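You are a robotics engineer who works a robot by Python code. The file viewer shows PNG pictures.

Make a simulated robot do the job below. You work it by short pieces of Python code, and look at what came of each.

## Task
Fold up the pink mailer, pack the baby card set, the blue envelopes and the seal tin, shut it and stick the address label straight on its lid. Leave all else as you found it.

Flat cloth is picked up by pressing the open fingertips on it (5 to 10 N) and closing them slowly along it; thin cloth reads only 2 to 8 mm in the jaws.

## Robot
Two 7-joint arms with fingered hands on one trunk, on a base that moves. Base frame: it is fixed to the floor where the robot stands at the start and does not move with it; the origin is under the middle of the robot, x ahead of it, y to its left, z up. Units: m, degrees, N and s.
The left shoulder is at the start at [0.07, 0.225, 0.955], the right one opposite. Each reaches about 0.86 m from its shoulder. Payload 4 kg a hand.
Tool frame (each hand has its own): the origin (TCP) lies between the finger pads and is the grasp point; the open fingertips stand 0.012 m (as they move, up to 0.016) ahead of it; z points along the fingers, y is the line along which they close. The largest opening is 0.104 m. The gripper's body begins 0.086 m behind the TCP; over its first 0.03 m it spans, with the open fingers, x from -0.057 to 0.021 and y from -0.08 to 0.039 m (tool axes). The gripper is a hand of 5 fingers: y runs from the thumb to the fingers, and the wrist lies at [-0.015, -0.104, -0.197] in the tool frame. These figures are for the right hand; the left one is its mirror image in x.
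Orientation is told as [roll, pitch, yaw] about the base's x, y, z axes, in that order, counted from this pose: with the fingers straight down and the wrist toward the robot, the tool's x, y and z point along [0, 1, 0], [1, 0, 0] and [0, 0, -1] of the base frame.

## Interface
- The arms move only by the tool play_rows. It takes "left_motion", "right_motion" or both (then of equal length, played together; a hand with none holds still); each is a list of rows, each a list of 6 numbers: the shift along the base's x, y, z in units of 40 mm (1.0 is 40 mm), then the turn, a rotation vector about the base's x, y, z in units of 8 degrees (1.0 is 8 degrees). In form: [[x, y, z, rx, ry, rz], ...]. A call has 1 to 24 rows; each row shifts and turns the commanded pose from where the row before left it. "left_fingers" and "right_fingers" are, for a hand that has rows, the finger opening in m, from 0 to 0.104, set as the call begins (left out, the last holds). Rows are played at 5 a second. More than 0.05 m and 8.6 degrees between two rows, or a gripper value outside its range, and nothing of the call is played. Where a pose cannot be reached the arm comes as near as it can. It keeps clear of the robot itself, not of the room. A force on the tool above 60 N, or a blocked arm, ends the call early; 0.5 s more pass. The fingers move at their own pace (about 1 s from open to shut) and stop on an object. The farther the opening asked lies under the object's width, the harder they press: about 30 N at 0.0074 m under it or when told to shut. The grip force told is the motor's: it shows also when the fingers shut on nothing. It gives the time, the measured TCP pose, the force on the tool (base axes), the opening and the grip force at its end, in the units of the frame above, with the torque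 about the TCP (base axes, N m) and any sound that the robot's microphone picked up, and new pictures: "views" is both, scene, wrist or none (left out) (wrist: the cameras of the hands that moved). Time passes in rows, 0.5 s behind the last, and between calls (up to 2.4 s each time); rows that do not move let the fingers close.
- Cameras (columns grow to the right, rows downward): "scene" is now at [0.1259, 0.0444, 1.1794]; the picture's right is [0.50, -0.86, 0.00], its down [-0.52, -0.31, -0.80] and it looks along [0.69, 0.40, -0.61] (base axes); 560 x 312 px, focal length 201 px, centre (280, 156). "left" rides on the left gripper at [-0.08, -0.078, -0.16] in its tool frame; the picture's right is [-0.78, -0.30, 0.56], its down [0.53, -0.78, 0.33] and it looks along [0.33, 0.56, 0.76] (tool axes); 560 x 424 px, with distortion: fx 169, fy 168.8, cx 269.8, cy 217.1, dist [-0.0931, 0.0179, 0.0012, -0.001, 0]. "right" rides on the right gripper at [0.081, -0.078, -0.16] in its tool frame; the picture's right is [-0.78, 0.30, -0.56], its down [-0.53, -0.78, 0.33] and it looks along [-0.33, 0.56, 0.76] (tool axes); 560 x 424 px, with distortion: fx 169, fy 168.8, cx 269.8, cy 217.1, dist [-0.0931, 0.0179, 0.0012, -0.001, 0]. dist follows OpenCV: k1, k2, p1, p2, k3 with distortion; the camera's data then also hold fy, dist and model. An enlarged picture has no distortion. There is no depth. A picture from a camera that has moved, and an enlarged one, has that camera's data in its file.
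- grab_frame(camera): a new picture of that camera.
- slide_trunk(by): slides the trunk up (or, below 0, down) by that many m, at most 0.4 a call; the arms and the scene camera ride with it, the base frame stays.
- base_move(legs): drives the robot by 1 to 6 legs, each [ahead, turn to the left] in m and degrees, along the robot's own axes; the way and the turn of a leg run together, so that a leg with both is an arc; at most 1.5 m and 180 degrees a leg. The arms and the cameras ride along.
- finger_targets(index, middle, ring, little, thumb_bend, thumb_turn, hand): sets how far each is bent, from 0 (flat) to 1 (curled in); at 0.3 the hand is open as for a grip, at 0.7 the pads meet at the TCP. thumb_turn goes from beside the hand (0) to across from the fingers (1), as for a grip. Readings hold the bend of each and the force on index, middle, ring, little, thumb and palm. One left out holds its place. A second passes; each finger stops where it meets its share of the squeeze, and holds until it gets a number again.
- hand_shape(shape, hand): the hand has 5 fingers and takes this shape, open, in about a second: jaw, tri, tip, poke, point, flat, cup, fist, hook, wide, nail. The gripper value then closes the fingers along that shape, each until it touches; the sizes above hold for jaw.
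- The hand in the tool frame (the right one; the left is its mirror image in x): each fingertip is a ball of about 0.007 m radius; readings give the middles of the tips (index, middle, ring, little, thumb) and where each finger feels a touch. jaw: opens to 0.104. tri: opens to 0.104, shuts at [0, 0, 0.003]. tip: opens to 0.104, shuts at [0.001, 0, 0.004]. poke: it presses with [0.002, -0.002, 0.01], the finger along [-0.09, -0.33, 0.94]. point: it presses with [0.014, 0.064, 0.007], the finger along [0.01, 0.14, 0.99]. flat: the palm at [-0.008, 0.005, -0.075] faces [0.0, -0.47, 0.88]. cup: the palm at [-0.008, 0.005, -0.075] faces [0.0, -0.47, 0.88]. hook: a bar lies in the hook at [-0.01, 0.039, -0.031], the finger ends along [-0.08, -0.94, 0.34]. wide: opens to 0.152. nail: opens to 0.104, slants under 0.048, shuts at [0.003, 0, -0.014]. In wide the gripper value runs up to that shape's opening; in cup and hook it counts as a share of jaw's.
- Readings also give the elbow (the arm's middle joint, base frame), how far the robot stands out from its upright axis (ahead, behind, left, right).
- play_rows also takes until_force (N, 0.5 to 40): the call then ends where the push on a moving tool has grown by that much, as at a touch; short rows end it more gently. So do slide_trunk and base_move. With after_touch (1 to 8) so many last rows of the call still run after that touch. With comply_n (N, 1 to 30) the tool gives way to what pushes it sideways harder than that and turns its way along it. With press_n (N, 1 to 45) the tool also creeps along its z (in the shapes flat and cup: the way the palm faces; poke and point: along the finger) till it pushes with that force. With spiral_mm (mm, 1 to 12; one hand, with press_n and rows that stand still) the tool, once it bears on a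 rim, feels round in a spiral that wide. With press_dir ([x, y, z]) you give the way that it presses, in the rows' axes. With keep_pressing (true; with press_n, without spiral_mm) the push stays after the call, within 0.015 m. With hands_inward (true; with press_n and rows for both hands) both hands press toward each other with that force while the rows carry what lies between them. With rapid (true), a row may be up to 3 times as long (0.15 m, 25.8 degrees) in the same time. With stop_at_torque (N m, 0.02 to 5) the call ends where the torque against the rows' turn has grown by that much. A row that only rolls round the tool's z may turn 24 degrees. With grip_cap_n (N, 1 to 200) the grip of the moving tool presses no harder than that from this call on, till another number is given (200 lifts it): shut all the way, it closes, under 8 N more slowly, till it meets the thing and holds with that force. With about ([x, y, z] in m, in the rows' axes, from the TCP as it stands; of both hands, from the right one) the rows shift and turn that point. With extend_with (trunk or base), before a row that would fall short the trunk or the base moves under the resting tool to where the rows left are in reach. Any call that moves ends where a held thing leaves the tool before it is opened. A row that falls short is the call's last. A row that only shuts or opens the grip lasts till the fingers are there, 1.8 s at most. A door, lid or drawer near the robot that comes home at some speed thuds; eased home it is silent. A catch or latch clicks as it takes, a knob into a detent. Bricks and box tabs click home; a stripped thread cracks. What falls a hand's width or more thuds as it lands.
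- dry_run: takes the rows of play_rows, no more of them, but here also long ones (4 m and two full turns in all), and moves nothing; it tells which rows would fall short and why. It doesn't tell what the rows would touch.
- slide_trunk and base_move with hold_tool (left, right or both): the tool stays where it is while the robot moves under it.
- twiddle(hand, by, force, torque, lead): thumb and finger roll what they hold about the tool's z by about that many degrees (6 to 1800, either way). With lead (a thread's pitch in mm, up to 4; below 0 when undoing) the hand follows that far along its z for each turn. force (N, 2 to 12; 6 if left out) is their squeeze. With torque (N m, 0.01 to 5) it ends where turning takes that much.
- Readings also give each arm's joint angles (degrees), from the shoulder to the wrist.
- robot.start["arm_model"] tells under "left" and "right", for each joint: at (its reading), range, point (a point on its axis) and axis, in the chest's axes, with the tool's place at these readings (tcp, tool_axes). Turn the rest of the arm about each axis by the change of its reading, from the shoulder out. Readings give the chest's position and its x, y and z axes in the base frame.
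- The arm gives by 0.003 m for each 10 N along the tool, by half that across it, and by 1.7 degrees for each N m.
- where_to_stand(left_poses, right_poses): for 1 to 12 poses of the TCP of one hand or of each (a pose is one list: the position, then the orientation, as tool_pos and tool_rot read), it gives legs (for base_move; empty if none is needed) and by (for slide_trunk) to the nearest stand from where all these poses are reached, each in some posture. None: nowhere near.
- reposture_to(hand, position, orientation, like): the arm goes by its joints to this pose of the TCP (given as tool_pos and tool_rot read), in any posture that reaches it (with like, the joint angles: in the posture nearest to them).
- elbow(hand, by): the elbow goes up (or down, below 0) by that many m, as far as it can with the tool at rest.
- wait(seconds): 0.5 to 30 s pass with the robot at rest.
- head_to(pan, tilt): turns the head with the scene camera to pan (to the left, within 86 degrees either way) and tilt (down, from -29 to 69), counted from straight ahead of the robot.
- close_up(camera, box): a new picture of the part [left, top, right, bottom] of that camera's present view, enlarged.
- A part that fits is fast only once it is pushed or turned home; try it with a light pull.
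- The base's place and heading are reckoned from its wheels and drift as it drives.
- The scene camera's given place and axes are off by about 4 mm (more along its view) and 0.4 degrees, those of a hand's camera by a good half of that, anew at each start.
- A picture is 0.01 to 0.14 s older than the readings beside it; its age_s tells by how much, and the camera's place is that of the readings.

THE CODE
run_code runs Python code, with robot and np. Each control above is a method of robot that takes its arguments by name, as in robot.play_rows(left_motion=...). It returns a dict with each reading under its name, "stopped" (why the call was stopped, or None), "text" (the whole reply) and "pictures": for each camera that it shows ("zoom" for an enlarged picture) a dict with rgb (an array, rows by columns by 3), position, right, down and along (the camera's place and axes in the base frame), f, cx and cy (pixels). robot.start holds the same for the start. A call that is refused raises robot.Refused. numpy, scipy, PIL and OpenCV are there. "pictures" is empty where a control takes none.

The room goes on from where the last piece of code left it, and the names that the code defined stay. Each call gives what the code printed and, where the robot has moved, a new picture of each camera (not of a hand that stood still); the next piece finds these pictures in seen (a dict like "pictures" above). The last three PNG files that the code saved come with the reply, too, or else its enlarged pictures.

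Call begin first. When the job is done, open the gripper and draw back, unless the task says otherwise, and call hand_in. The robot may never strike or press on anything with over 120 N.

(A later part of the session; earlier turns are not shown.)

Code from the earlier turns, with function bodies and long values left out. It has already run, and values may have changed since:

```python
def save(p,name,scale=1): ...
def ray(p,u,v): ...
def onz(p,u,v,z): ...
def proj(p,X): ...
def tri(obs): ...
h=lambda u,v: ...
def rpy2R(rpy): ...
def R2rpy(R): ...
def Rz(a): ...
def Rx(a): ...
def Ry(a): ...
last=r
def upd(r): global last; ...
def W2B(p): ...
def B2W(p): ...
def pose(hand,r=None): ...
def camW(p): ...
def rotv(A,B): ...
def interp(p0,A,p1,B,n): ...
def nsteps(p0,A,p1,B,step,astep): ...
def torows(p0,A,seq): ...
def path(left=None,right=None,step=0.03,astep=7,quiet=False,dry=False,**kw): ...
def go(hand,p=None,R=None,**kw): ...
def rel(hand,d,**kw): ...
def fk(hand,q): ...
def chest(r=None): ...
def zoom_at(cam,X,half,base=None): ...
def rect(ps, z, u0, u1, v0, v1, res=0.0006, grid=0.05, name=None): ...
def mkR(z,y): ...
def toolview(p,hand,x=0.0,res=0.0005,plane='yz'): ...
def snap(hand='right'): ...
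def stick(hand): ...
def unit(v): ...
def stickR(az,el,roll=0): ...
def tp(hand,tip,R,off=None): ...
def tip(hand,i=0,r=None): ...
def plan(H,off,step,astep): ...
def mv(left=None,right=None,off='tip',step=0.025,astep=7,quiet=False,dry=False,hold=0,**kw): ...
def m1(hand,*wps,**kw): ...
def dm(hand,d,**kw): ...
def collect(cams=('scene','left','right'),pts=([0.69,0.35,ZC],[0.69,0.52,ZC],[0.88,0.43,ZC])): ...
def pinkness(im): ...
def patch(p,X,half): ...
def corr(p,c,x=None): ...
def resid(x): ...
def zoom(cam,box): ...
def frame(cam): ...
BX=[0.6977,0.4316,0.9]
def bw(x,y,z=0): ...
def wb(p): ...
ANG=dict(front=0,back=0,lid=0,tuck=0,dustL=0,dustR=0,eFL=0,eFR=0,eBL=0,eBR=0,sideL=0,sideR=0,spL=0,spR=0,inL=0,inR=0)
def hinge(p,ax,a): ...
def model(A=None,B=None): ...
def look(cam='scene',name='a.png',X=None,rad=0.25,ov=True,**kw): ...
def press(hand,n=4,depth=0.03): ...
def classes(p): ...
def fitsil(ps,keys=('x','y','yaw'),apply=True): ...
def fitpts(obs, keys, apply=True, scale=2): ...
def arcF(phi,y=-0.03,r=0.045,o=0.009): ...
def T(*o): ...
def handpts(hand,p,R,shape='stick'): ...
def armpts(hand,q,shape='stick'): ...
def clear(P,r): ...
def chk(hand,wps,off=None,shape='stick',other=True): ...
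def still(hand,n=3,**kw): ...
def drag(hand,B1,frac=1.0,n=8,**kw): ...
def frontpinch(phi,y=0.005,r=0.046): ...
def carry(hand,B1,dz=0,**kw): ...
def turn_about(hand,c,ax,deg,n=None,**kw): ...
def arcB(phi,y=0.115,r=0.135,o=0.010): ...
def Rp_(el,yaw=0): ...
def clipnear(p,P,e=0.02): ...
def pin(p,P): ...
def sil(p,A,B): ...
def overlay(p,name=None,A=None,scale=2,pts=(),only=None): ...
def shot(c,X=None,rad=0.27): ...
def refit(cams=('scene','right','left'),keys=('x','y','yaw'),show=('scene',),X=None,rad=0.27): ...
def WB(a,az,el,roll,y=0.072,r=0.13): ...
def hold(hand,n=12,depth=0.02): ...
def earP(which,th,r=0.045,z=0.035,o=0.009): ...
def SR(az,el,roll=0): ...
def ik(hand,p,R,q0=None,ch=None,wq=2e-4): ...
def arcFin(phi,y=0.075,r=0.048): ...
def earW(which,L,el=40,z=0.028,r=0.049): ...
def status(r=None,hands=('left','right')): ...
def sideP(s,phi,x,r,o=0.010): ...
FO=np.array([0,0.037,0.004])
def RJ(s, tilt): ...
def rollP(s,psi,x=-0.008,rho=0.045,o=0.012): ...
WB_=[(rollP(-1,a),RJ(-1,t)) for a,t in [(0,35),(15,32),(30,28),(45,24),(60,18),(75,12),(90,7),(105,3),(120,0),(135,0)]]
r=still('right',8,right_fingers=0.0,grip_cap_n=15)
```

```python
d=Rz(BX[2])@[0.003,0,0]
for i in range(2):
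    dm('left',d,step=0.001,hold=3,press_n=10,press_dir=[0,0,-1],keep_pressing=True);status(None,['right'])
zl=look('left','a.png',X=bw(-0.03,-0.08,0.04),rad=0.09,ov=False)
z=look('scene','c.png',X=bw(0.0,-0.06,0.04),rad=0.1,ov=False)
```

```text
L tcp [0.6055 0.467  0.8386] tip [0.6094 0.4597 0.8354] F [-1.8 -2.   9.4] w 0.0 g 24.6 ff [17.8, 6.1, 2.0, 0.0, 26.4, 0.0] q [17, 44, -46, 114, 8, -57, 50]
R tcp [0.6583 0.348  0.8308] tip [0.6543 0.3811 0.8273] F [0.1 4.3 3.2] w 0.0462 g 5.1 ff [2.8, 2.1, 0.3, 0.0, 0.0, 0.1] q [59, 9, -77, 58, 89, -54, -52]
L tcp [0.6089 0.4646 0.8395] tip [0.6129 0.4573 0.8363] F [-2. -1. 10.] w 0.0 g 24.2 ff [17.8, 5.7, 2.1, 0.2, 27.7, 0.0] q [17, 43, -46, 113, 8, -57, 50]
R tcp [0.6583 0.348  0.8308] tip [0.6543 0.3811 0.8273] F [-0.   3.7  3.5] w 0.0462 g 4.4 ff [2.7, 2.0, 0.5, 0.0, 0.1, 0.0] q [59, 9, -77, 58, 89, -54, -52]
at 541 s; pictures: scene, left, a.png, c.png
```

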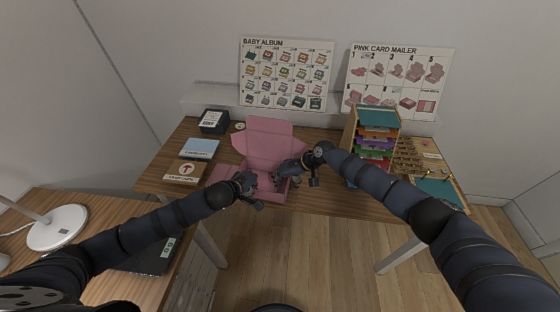

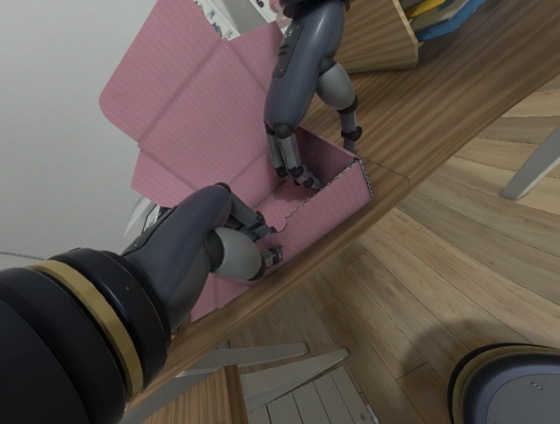

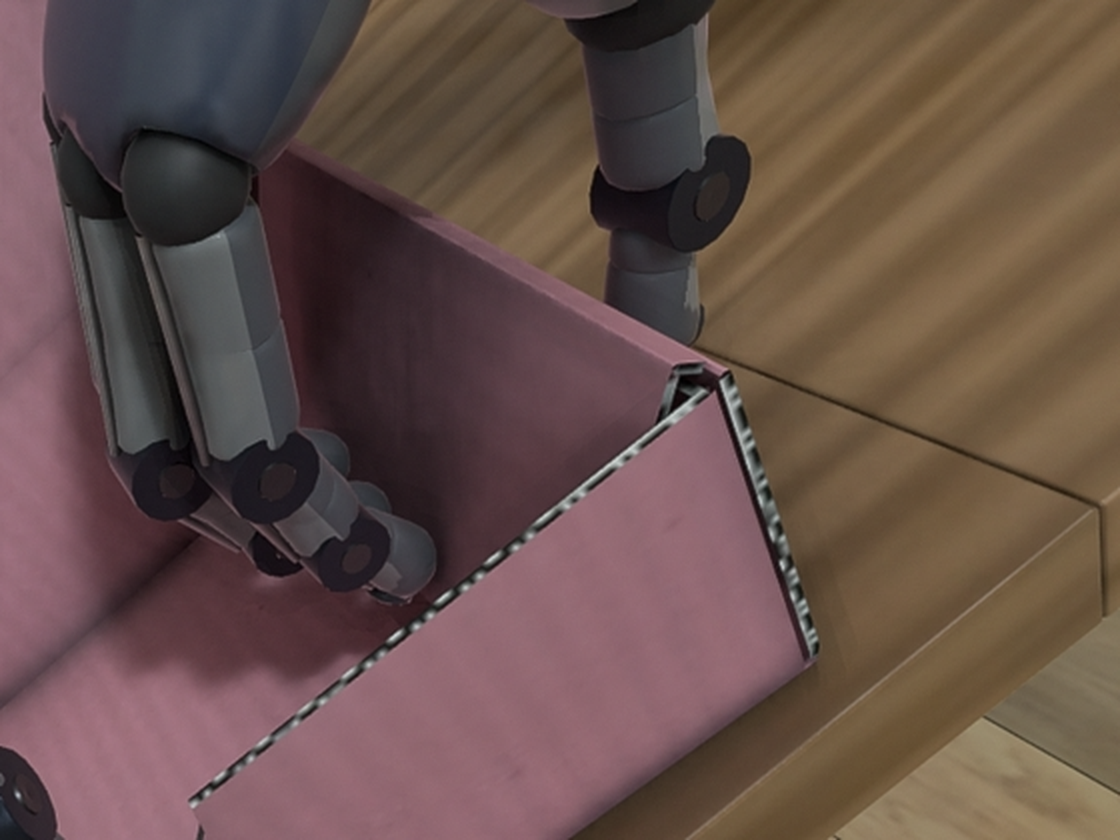

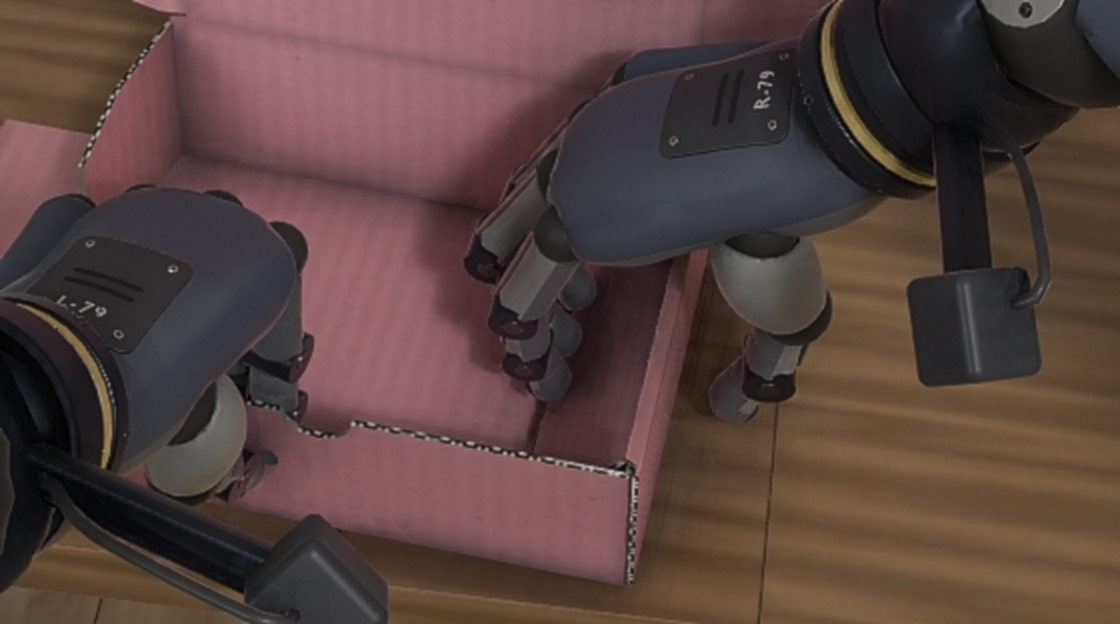

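```python
ANG.update(front=90,spR=90,inR=58)
ps=refit(keys=('x','y','yaw','back'),show=(),X=bw(0.0,-0.07,0.04),rad=0.16)
zl=look('left','a.png',X=bw(0.03,-0.075,0.035),rad=0.06)
z=look('scene','b.png',X=bw(0.0,-0.06,0.04),rad=0.1)
zr=look('right','c.png',X=bw(0.0,-0.09,0.04),rad=0.09)
```

```text
fit [ 0.6715  0.4373 -3.6921] {'back': np.float64(82.3)} 6500.0
at 546 s; pictures: a.png, b.png, c.png
```

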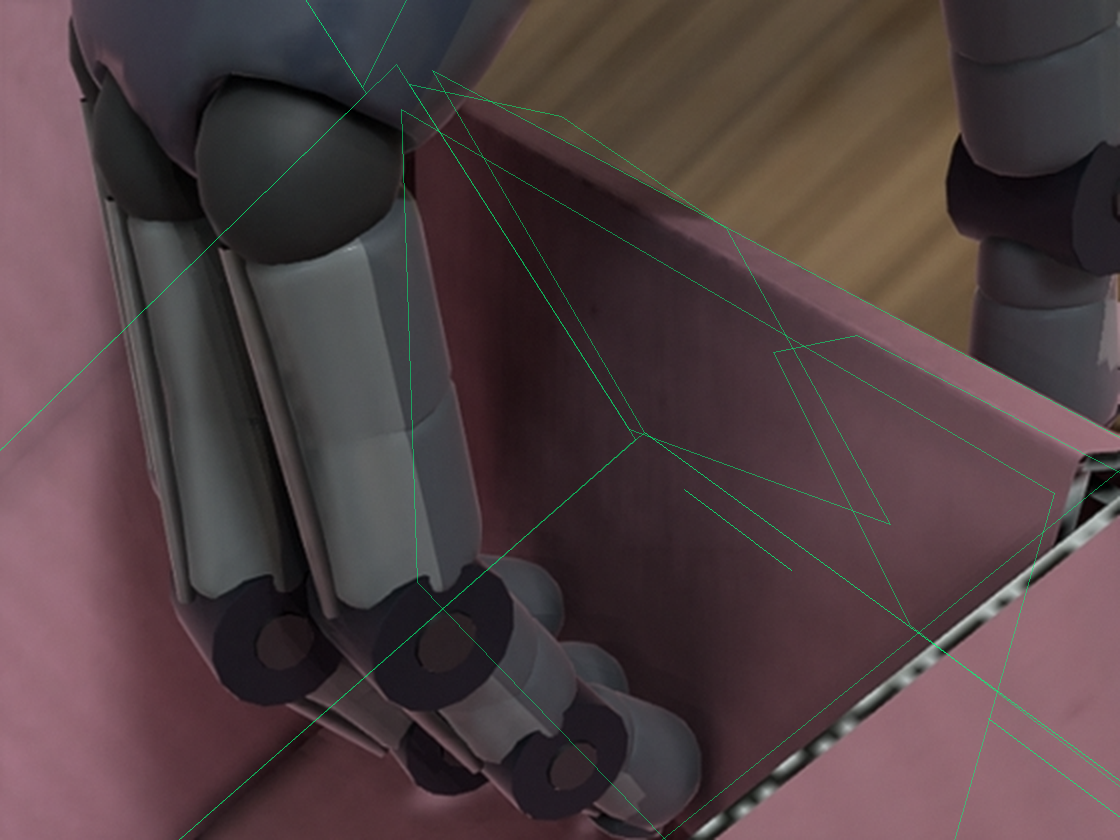

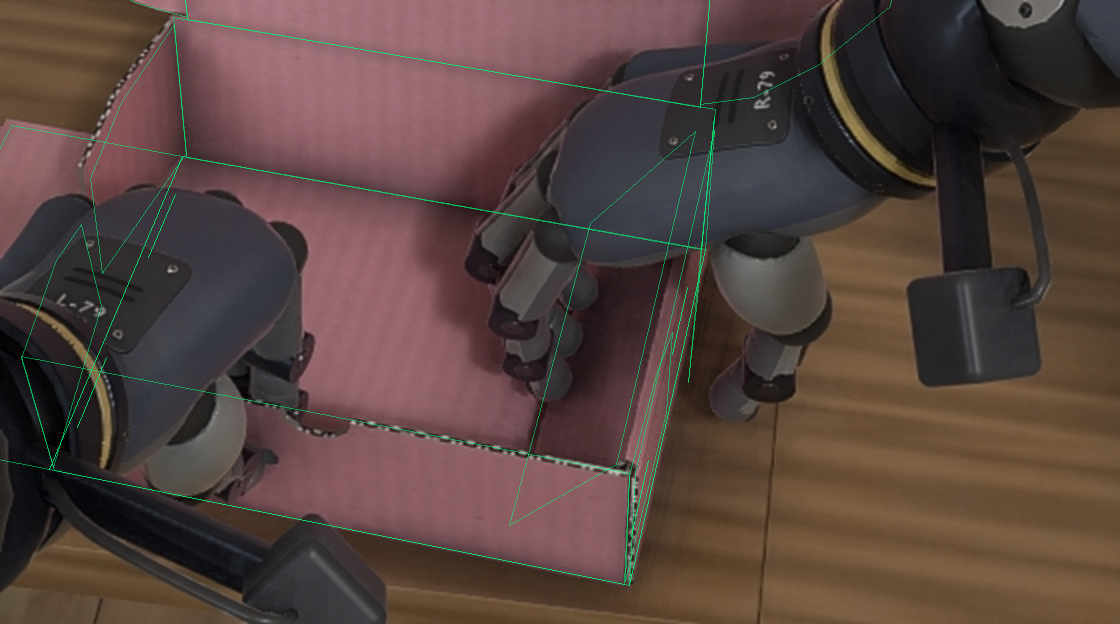

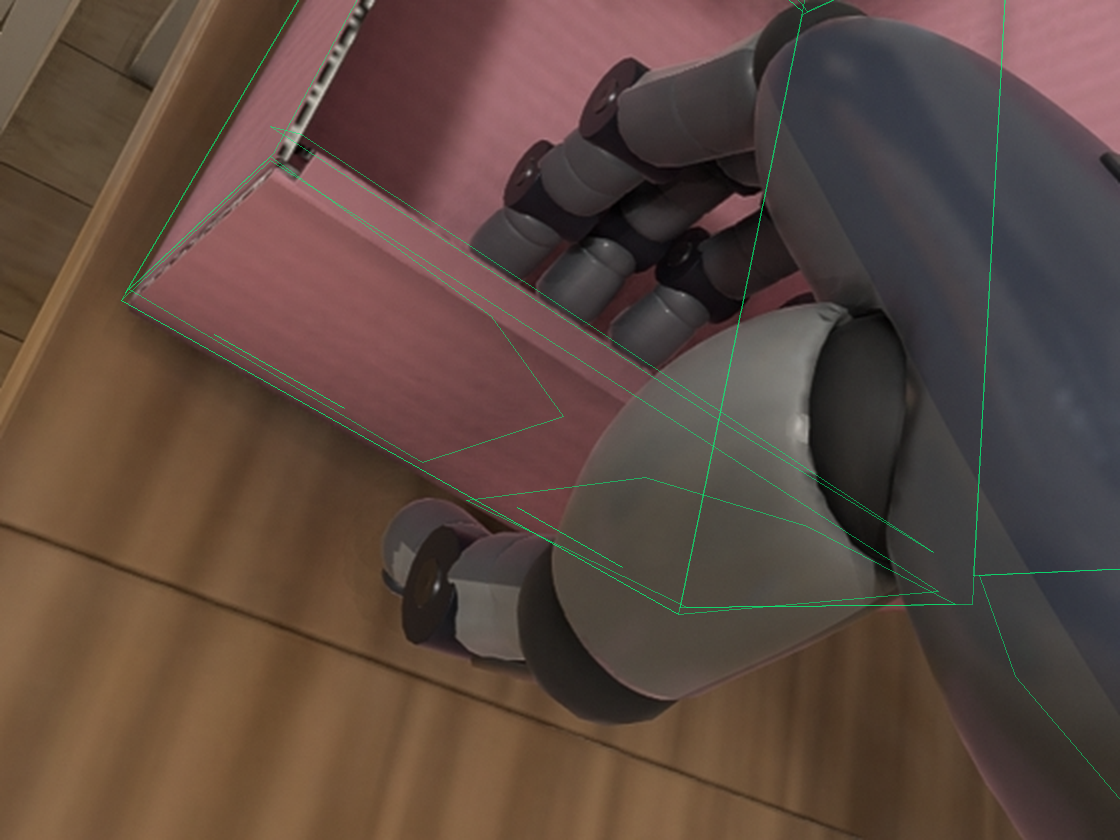

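```python
still('right',2,right_fingers=0.0,grip_cap_n=10)
for i in range(3):
    r=dm('right',Rz(BX[2])@[0,0.003,0],step=0.001,hold=4,right_fingers=0.0);print(r['right_fingertips'][0],r['right_fingertips'][4])
status(None,['left'])
zl=look('left','a.png',X=bw(-0.0,-0.08,0.04),rad=0.1,ov=False)
z=look('scene','b.png',X=bw(0.0,-0.06,0.04),rad=0.1,ov=False)
```

```text
R tcp [0.6574 0.3474 0.8303] tip [0.6533 0.3805 0.8268] F [0.  4.  2.8] w 0.0461 g 4.9 ff [2.6, 1.7, 0.6, 0.0, 0.0, 0.0] q [59, 9, -77, 58, 89, -54, -52]
R tcp [0.6582 0.3494 0.8288] tip [0.6539 0.3799 0.8251] F [-0.3  3.1  2.7] w 0.0403 g 5.5 ff [3.0, 1.6, 0.0, 0.0, 0.1, 0.0] q [59, 9, -77, 58, 89, -54, -52]
[0.0063, 0.0301, 0.0039] [0.0009, -0.0236, 0.0017]
R tcp [0.6577 0.3525 0.8295] tip [0.6542 0.3794 0.8257] F [0.5 3.2 2.4] w 0.036 g 5.5 ff [1.8, 1.9, 0.0, 0.0, 0.0, 0.0] q [59, 8, -77, 58, 89, -53, -52]
[0.0054, 0.0266, 0.0039] [0.0008, -0.0194, 0.0015]
R tcp [0.6584 0.3538 0.8282] tip [0.6538 0.3783 0.8241] F [0.7 2.4 1.7] w 0.0329 g 5.0 ff [2.2, 1.6, 0.3, 0.1, 0.9, 0.0] q [59, 8, -77, 57, 88, -53, -52]
[0.0062, 0.0241, 0.0042] [0.0015, -0.0185, 0.0028]
L tcp [0.6092 0.4644 0.8394] tip [0.6125 0.4572 0.8361] F [-2.2 -2.2 10. ] w 0.0 g 25.0 ff [16.2, 5.5, 1.3, 2.5, 27.3, 0.1] q [17, 43, -46, 113, 8, -56, 50]
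at 553 s; pictures: scene, right, a.png, b.png
```

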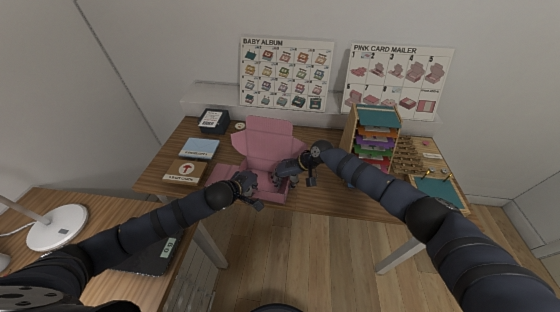

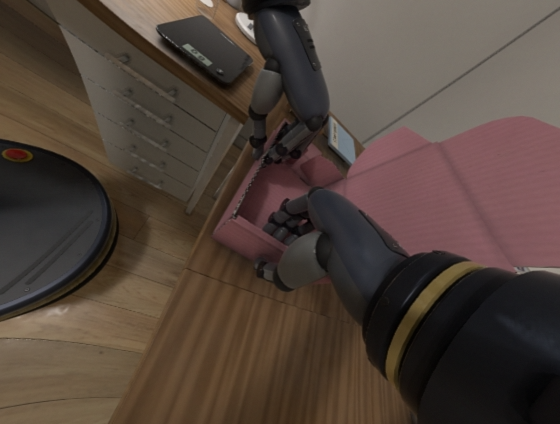

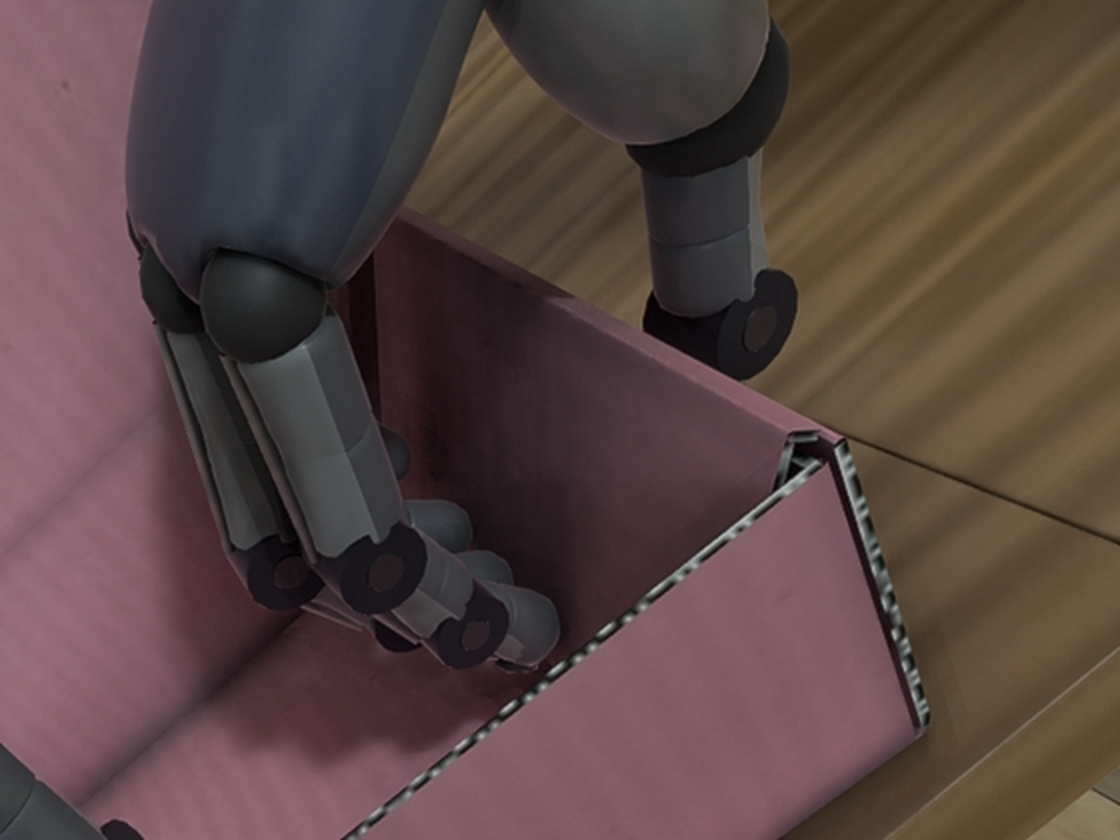

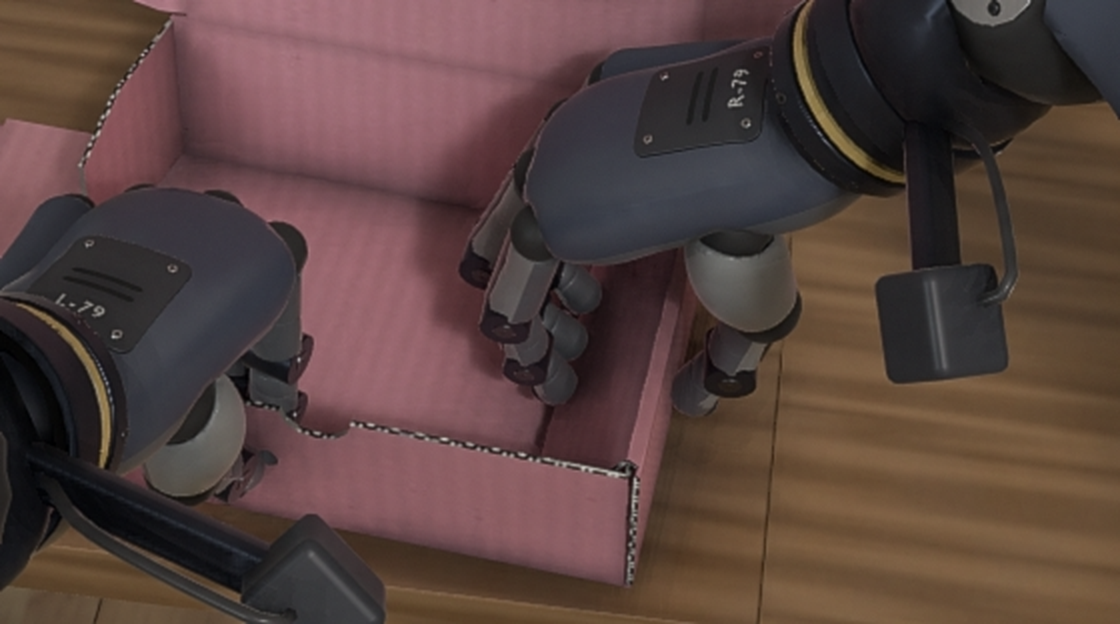

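```python
for i in range(2):
    r=still('right',10,right_fingers=0.0,grip_cap_n=20);print(r['right_fingertips'][0],r['right_fingertips'][4],[l for l in r['text'].split('\n') if 'sound' in l or 'click' in l])
zl=look('left','a.png',X=bw(-0.0,-0.08,0.04),rad=0.1,ov=False)
z=look('scene','b.png',X=bw(0.0,-0.06,0.04),rad=0.1,ov=False)
```

```text
R tcp [0.6584 0.3538 0.8282] tip [0.6538 0.3783 0.8241] F [0.4 2.5 1.3] w 0.0329 g 5.0 ff [2.2, 1.7, 0.3, 0.0, 0.9, 0.1] q [59, 8, -77, 57, 88, -53, -52]
[0.0062, 0.0241, 0.0042] [0.0015, -0.0185, 0.0028] []
R tcp [0.657  0.3526 0.8277] tip [0.6523 0.3748 0.8235] F [0.4 2.1 1. ] w 0.0264 g 15.4 ff [5.9, 3.5, 0.7, 0.0, 11.2, 0.0] q [59, 8, -77, 57, 88, -54, -52]
[0.0062, 0.0218, 0.0042] [0.0004, -0.017, 0.002] []
at 558 s; pictures: scene, right, a.png, b.png
```

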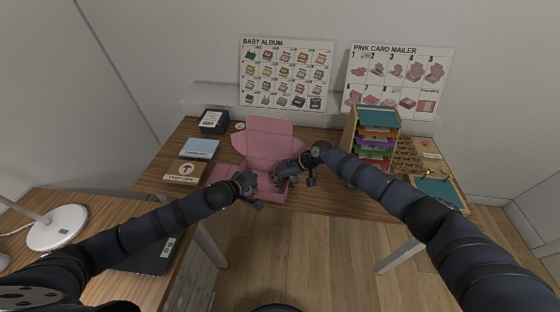

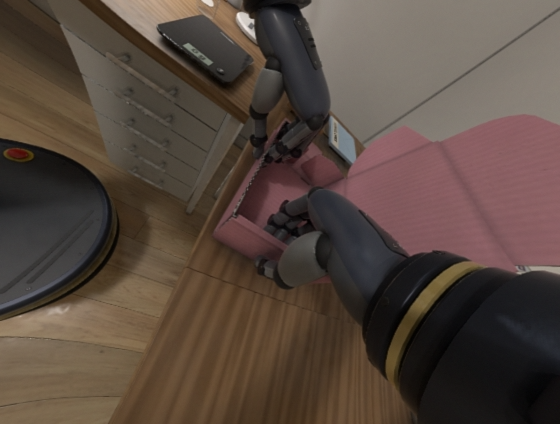

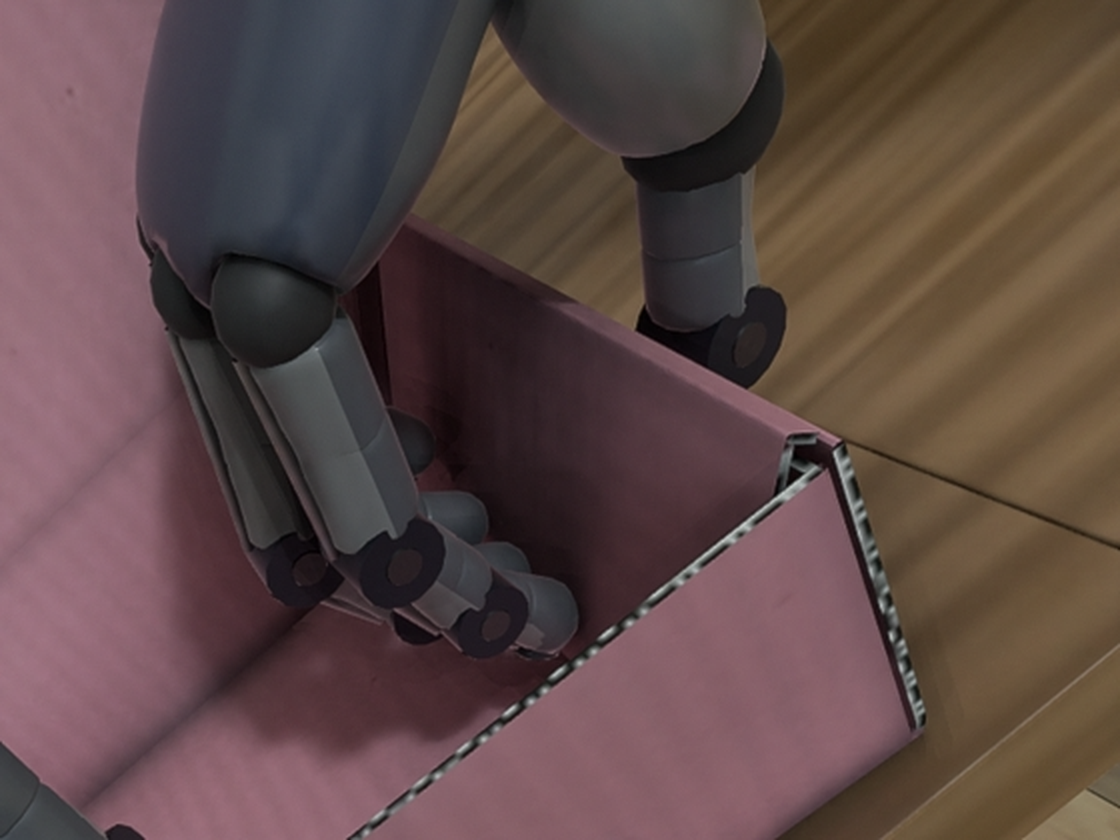

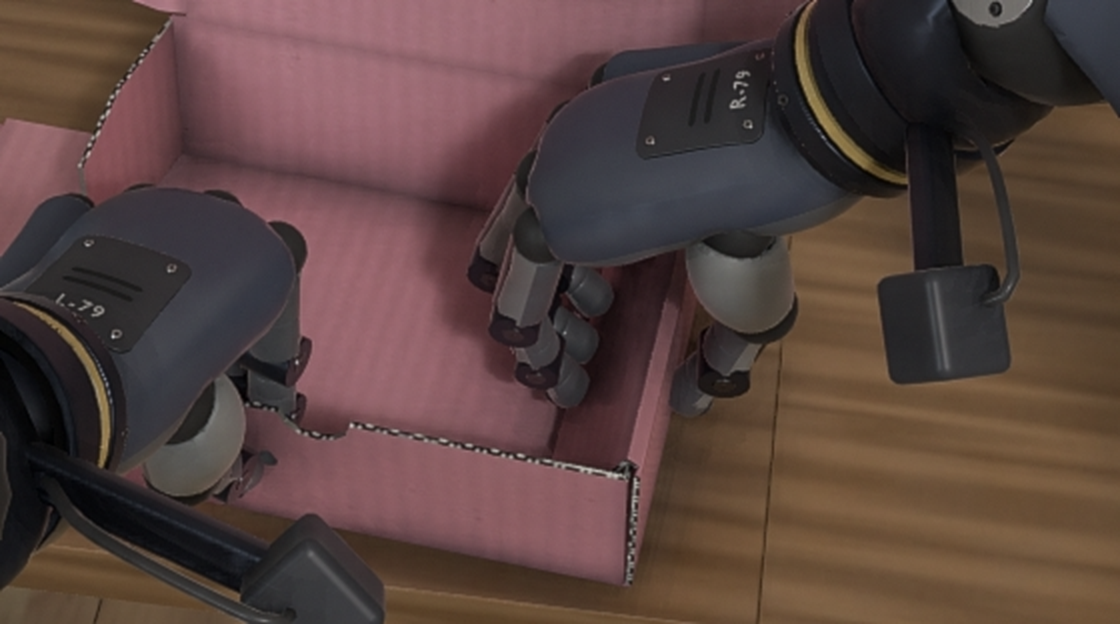

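```python
import inspect
status(last)
X=bw(0,-0.09,0.04)
look('scene','a.png',X=X,rad=0.14,ov=False)
look('left','b.png',X=X,rad=0.13,ov=False)
look('right','c.png',X=X,rad=0.13,ov=False)
```

```text
L tcp [0.6091 0.4644 0.8395] tip [0.6116 0.4581 0.8366] F [-2.1 -1.8 10.4] w 0.0 g 24.5 ff [14.8, 5.3, 1.3, 2.5, 25.7, 0.0] q [17, 43, -46, 113, 8, -56, 50]
R tcp [0.657  0.3526 0.8277] tip [0.6523 0.3748 0.8235] F [0.4 2.1 1. ] w 0.0264 g 15.4 ff [5.9, 3.5, 0.7, 0.0, 11.2, 0.0] q [59, 8, -77, 57, 88, -54, -52]
at 558 s; pictures: a.png, b.png, c.png
```

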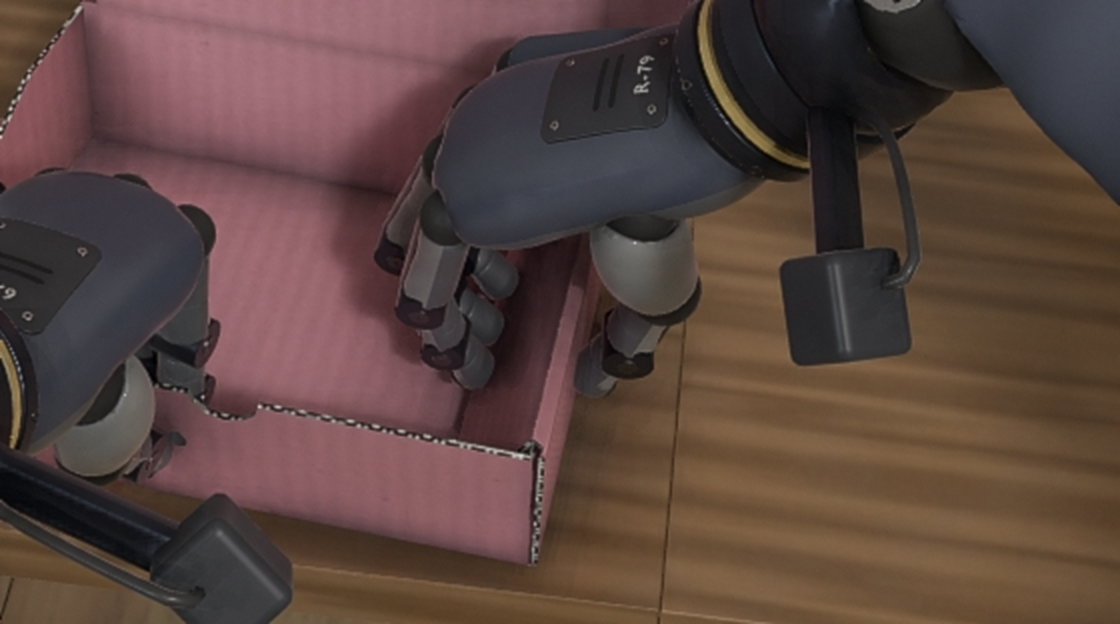

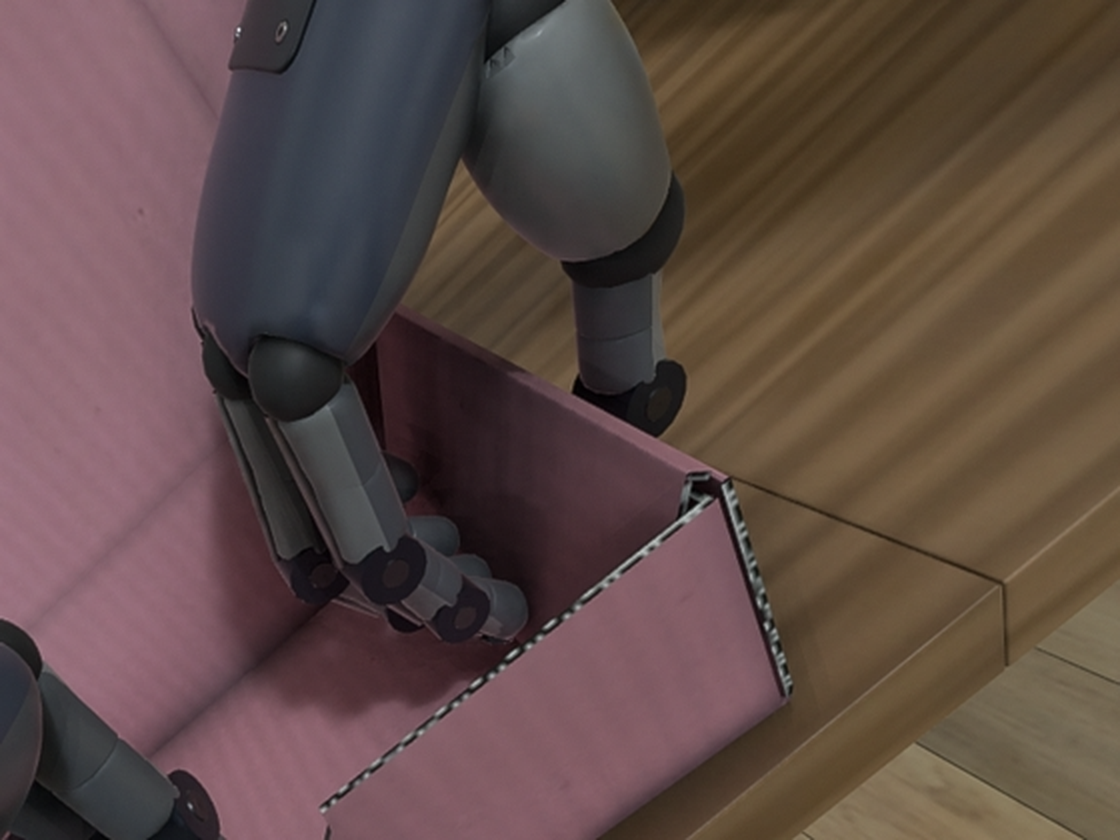

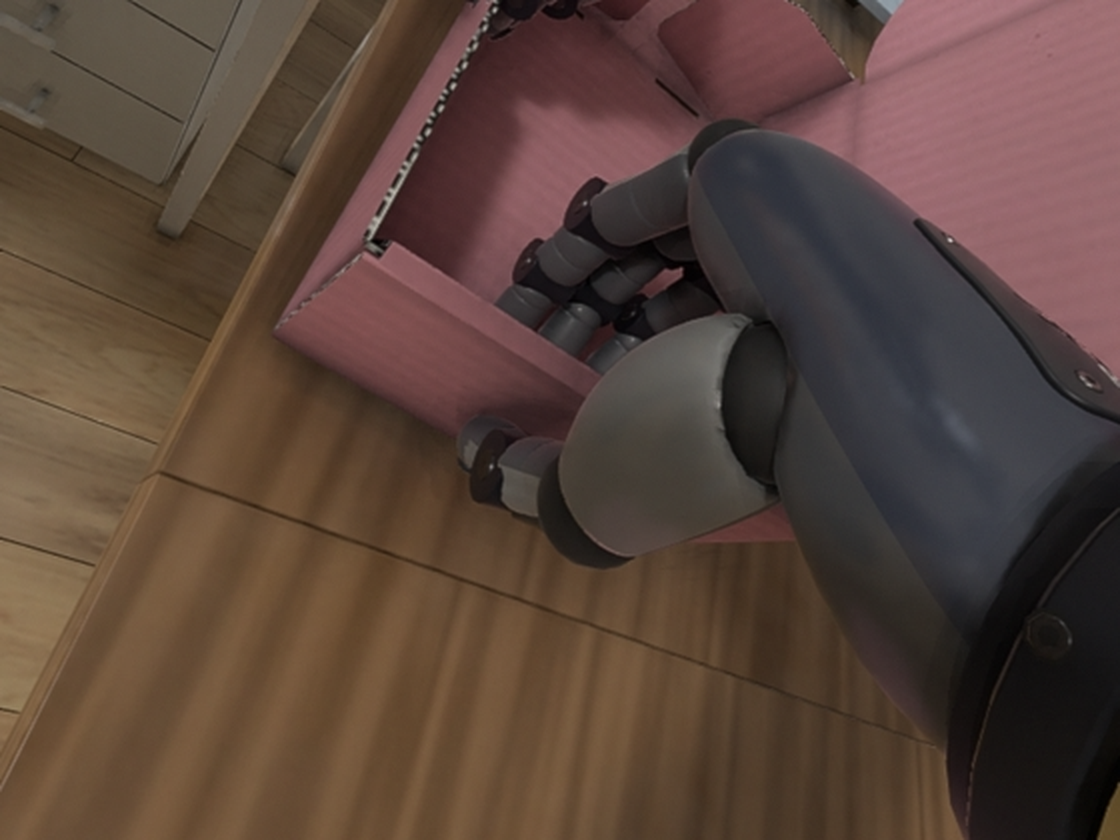

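```python
look('scene','a.png',X=bw(-0.02,-0.08,0.015),rad=0.06,ov=False)
look('left','b.png',X=bw(0.06,-0.085,0.04),rad=0.05,ov=False)
look('right','c.png',X=bw(-0.05,-0.09,0.05),rad=0.05,ov=False)
print(last['text'])
```

```text
clock: 557.8
left_tool_pos: [0.7659, 0.0083, 0.8395]
left_tool_rot: [-0.1, -10.2, -47.8]
left_wrist_force: [-3.1, -0.4, 9.6]
left_mean force: [-2.75, -0.16, 10.38]
left_still pressing with: 10
left_moment: [0.01, 0.09, -0.06]
left_gripper_width: 0.0
left_grip_force: 24.5
left_shape: jaw
left_bend: [0.7, 0.71, 0.71, 0.72, 0.7, 1.0]
left_finger forces: [14.8, 5.3, 1.3, 2.5, 25.7, 0.0]
left_fingertips: [[-0.0057, 0.0031, 0.0035], [0.0112, 0.0013, 0.0048], [0.0282, 0.0013, -0.0002], [0.0435, -0.0002, -0.0129], [-0.0001, -0.0083, 0.0026]]
left_touch: [[-0.0065, 0.0003, 0.0034], [0.0099, -0.0041, 0.0036], [0.0273, -0.0039, -0.0018], [0.042, -0.005, -0.0141], [0.0006, -0.0022, 0.0033]]
left_joint angles: [17.3, 43.4, -46.5, 113.0, 8.1, -56.5, 49.5]
left_elbow: [0.6561, 0.4307, 1.0236]
right_tool_pos: [0.7375, -0.1099, 0.8277]
right_tool_rot: [0.2, 0.0, 49.4]
right_wrist_force: [-0.6, 1.2, 0.8]
right_mean force: [1.55, 1.43, 1.01]
right_moment: [0.05, -0.04, 0.02]
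right_gripper_width: 0.0264
right_grip_force: 15.4
right_shape: jaw
right_bend: [0.59, 0.59, 0.6, 0.64, 0.61, 1.0]
right_finger forces: [5.9, 3.5, 0.7, 0.0, 11.2, 0.0]
right_fingertips: [[0.0062, 0.0218, 0.0042], [-0.012, 0.0221, 0.0045], [-0.0265, 0.0194, 0.0006], [-0.0415, 0.0177, -0.0127], [0.0004, -0.017, 0.002]]
right_touch: [[0.0061, 0.0172, 0.0061], [-0.0125, 0.0174, 0.0074], [-0.0275, 0.0146, 0.0031], -, [0.001, -0.011, 0.0024]]
right_joint angles: [58.7, 8.2, -76.9, 57.1, 88.5, -53.5, -51.6]
right_elbow: [0.3812, -0.2318, 1.0881]
right joints allow a turn about the tool's z of: [140.0, -30.0]
trunk travel left (down, up): [-0.753, 0.187]
robot x, y, heading: [0.2601, 0.1821, -38.3]
stands out: [0.623, 0.27, 0.52, 0.329]
chest position: [0.26, 0.1832, 1.2572]
chest axes: [[0.7842, -0.6205, 0.0013], [0.6205, 0.7842, 0.0004], [-0.0013, 0.0005, 1.0]]
head pan, tilt: [10.1, 48.0]
at 558 s; pictures: a.png, b.png, c.png
```

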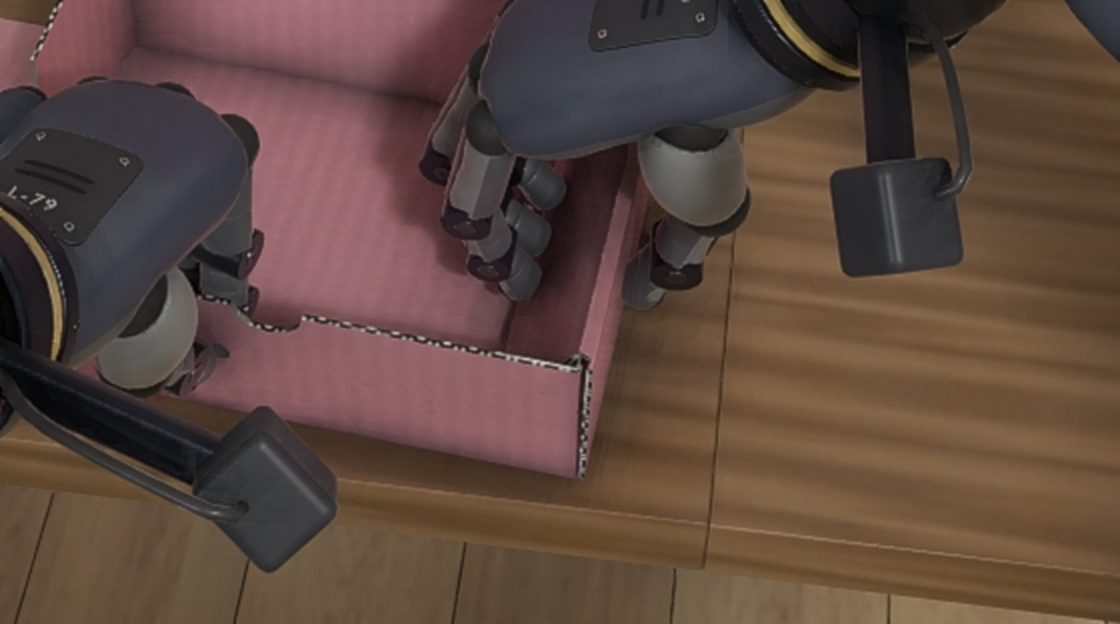

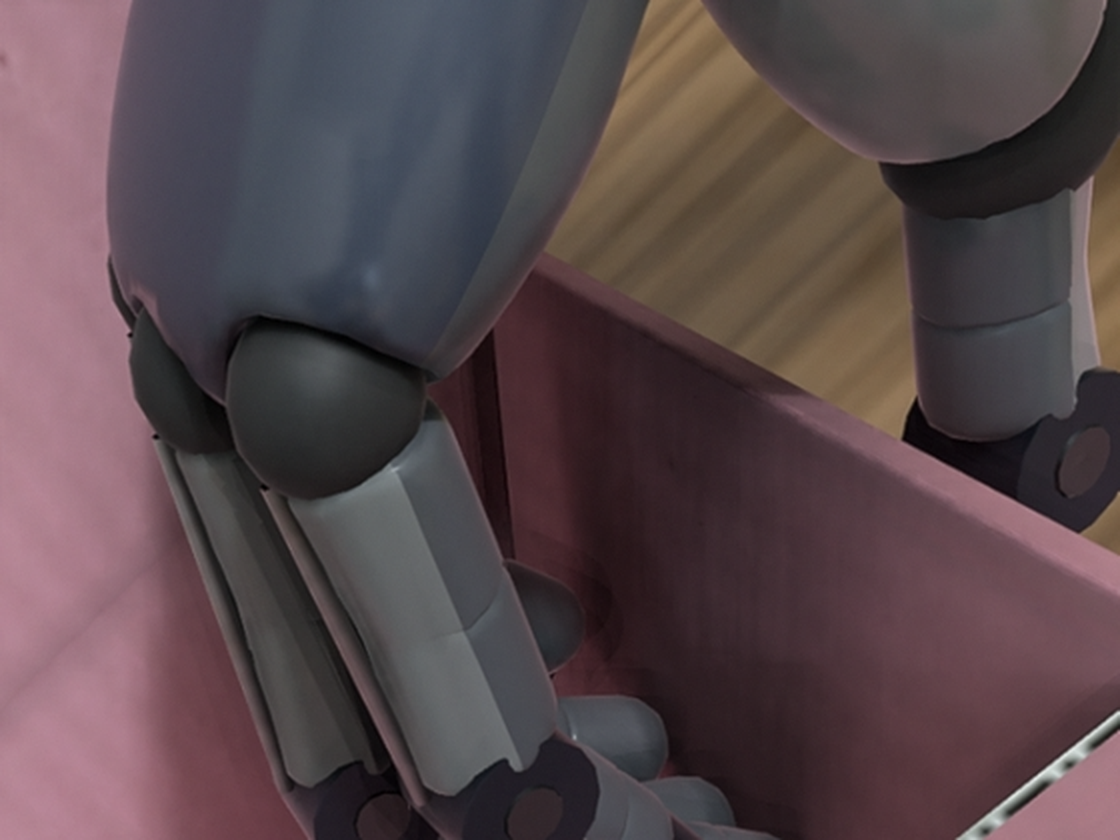

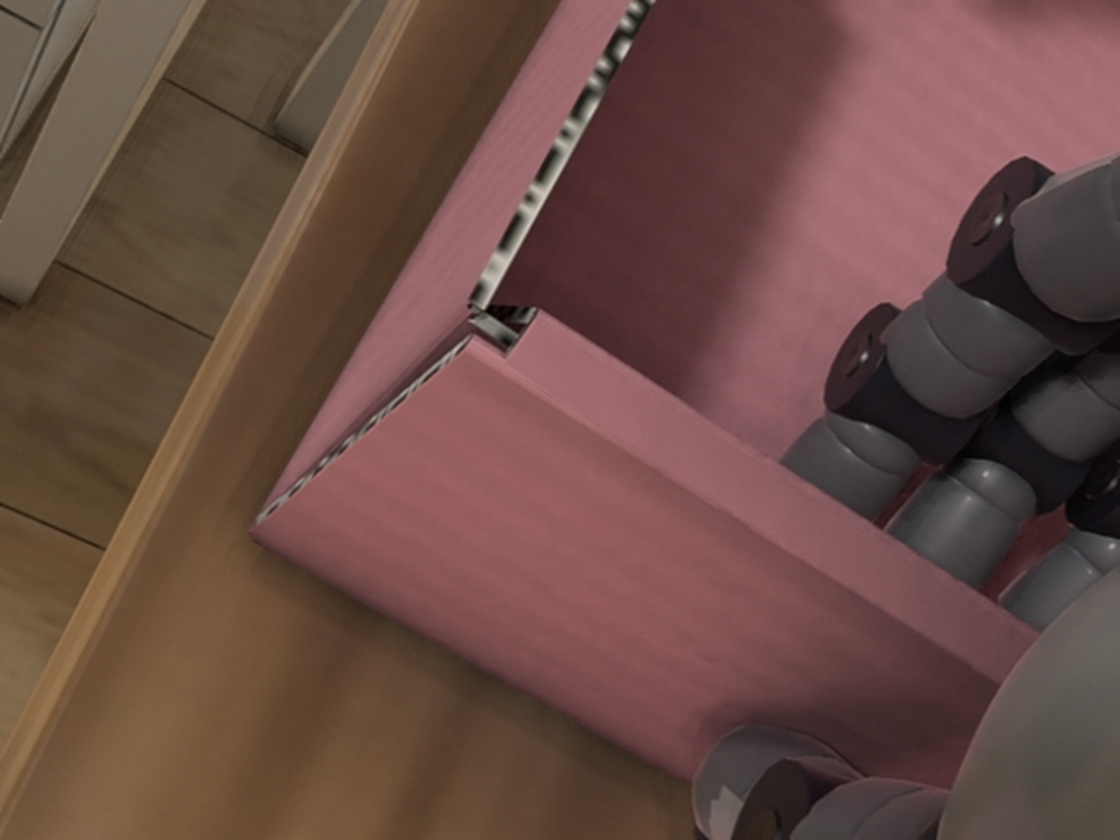

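```python
for cap in (22,26,30):
    r=still('right',6,right_fingers=0.0,grip_cap_n=cap)
    print([l for l in r['text'].split('\n') if 'sound' in l or 'click' in l], r['right_fingertips'])
    if 'click' in r['text']: break
look('scene','a.png',X=bw(-0.02,-0.08,0.015),rad=0.06,ov=False)
```

```text
R tcp [0.6573 0.3522 0.8277] tip [0.6512 0.3716 0.8241] F [-0.2 -0.5  0.5] w 0.0227 g 21.7 ff [9.6, 5.4, 1.1, 0.0, 19.6, 0.1] q [59, 8, -77, 57, 88, -54, -52]
[] [[0.0074, 0.0189, 0.0036], [-0.0107, 0.0198, 0.0038], [-0.0271, 0.0187, -0.0007], [-0.042, 0.0175, -0.0116], [0.0008, -0.0163, 0.003]]
R tcp [0.6572 0.3523 0.8279] tip [0.6511 0.3717 0.8243] F [ 0.  -1.7  1.1] w 0.0209 g 25.5 ff [10.3, 5.7, 2.3, 0.0, 22.3, 0.1] q [59, 8, -77, 57, 88, -54, -52]
[] [[0.0074, 0.0189, 0.0036], [-0.0107, 0.0198, 0.0038], [-0.0275, 0.018, 0.0005], [-0.042, 0.0175, -0.0116], [0.0008, -0.0163, 0.003]]
R tcp [0.6584 0.3523 0.8287] tip [0.6547 0.3722 0.8252] F [-0.3 -2.6  0.7] w 0.0205 g 29.8 ff [11.7, 7.1, 2.6, 0.0, 26.5, 0.1] q [59, 8, -77, 57, 89, -54, -52]
[] [[0.0049, 0.0196, 0.0035], [-0.0107, 0.0198, 0.0038], [-0.0264, 0.0179, 0.0004], [-0.042, 0.0175, -0.0116], [-0.001, -0.0144, 0.0021]]
at 562 s; pictures: scene, right, a.png
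```

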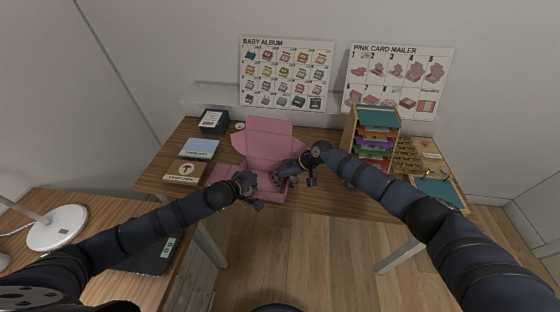

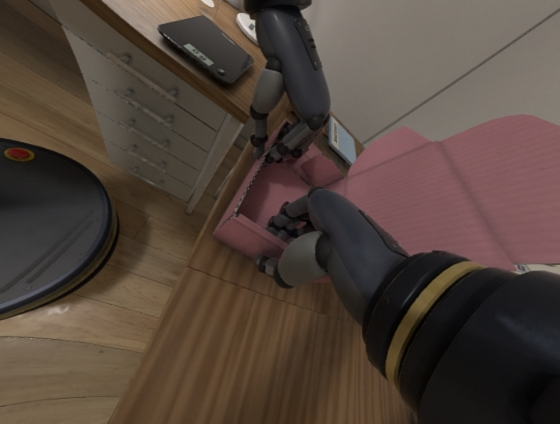

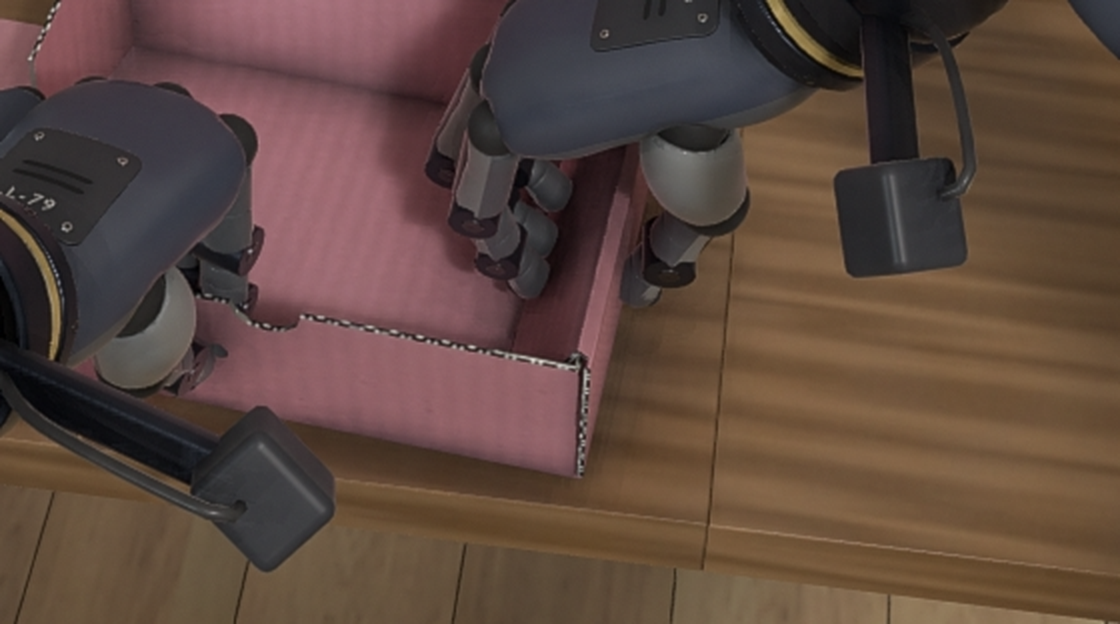

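```python
z1=look('left','a.png',X=bw(0.03,-0.092,0.062),rad=0.03,ov=False)
z2=look('left','b.png',X=bw(-0.055,-0.092,0.055),rad=0.03,ov=False)
z3=look('right','c.png',X=bw(0.05,-0.095,0.02),rad=0.06,ov=False)
```

```text
at 562 s; pictures: a.png, b.png, c.png
```

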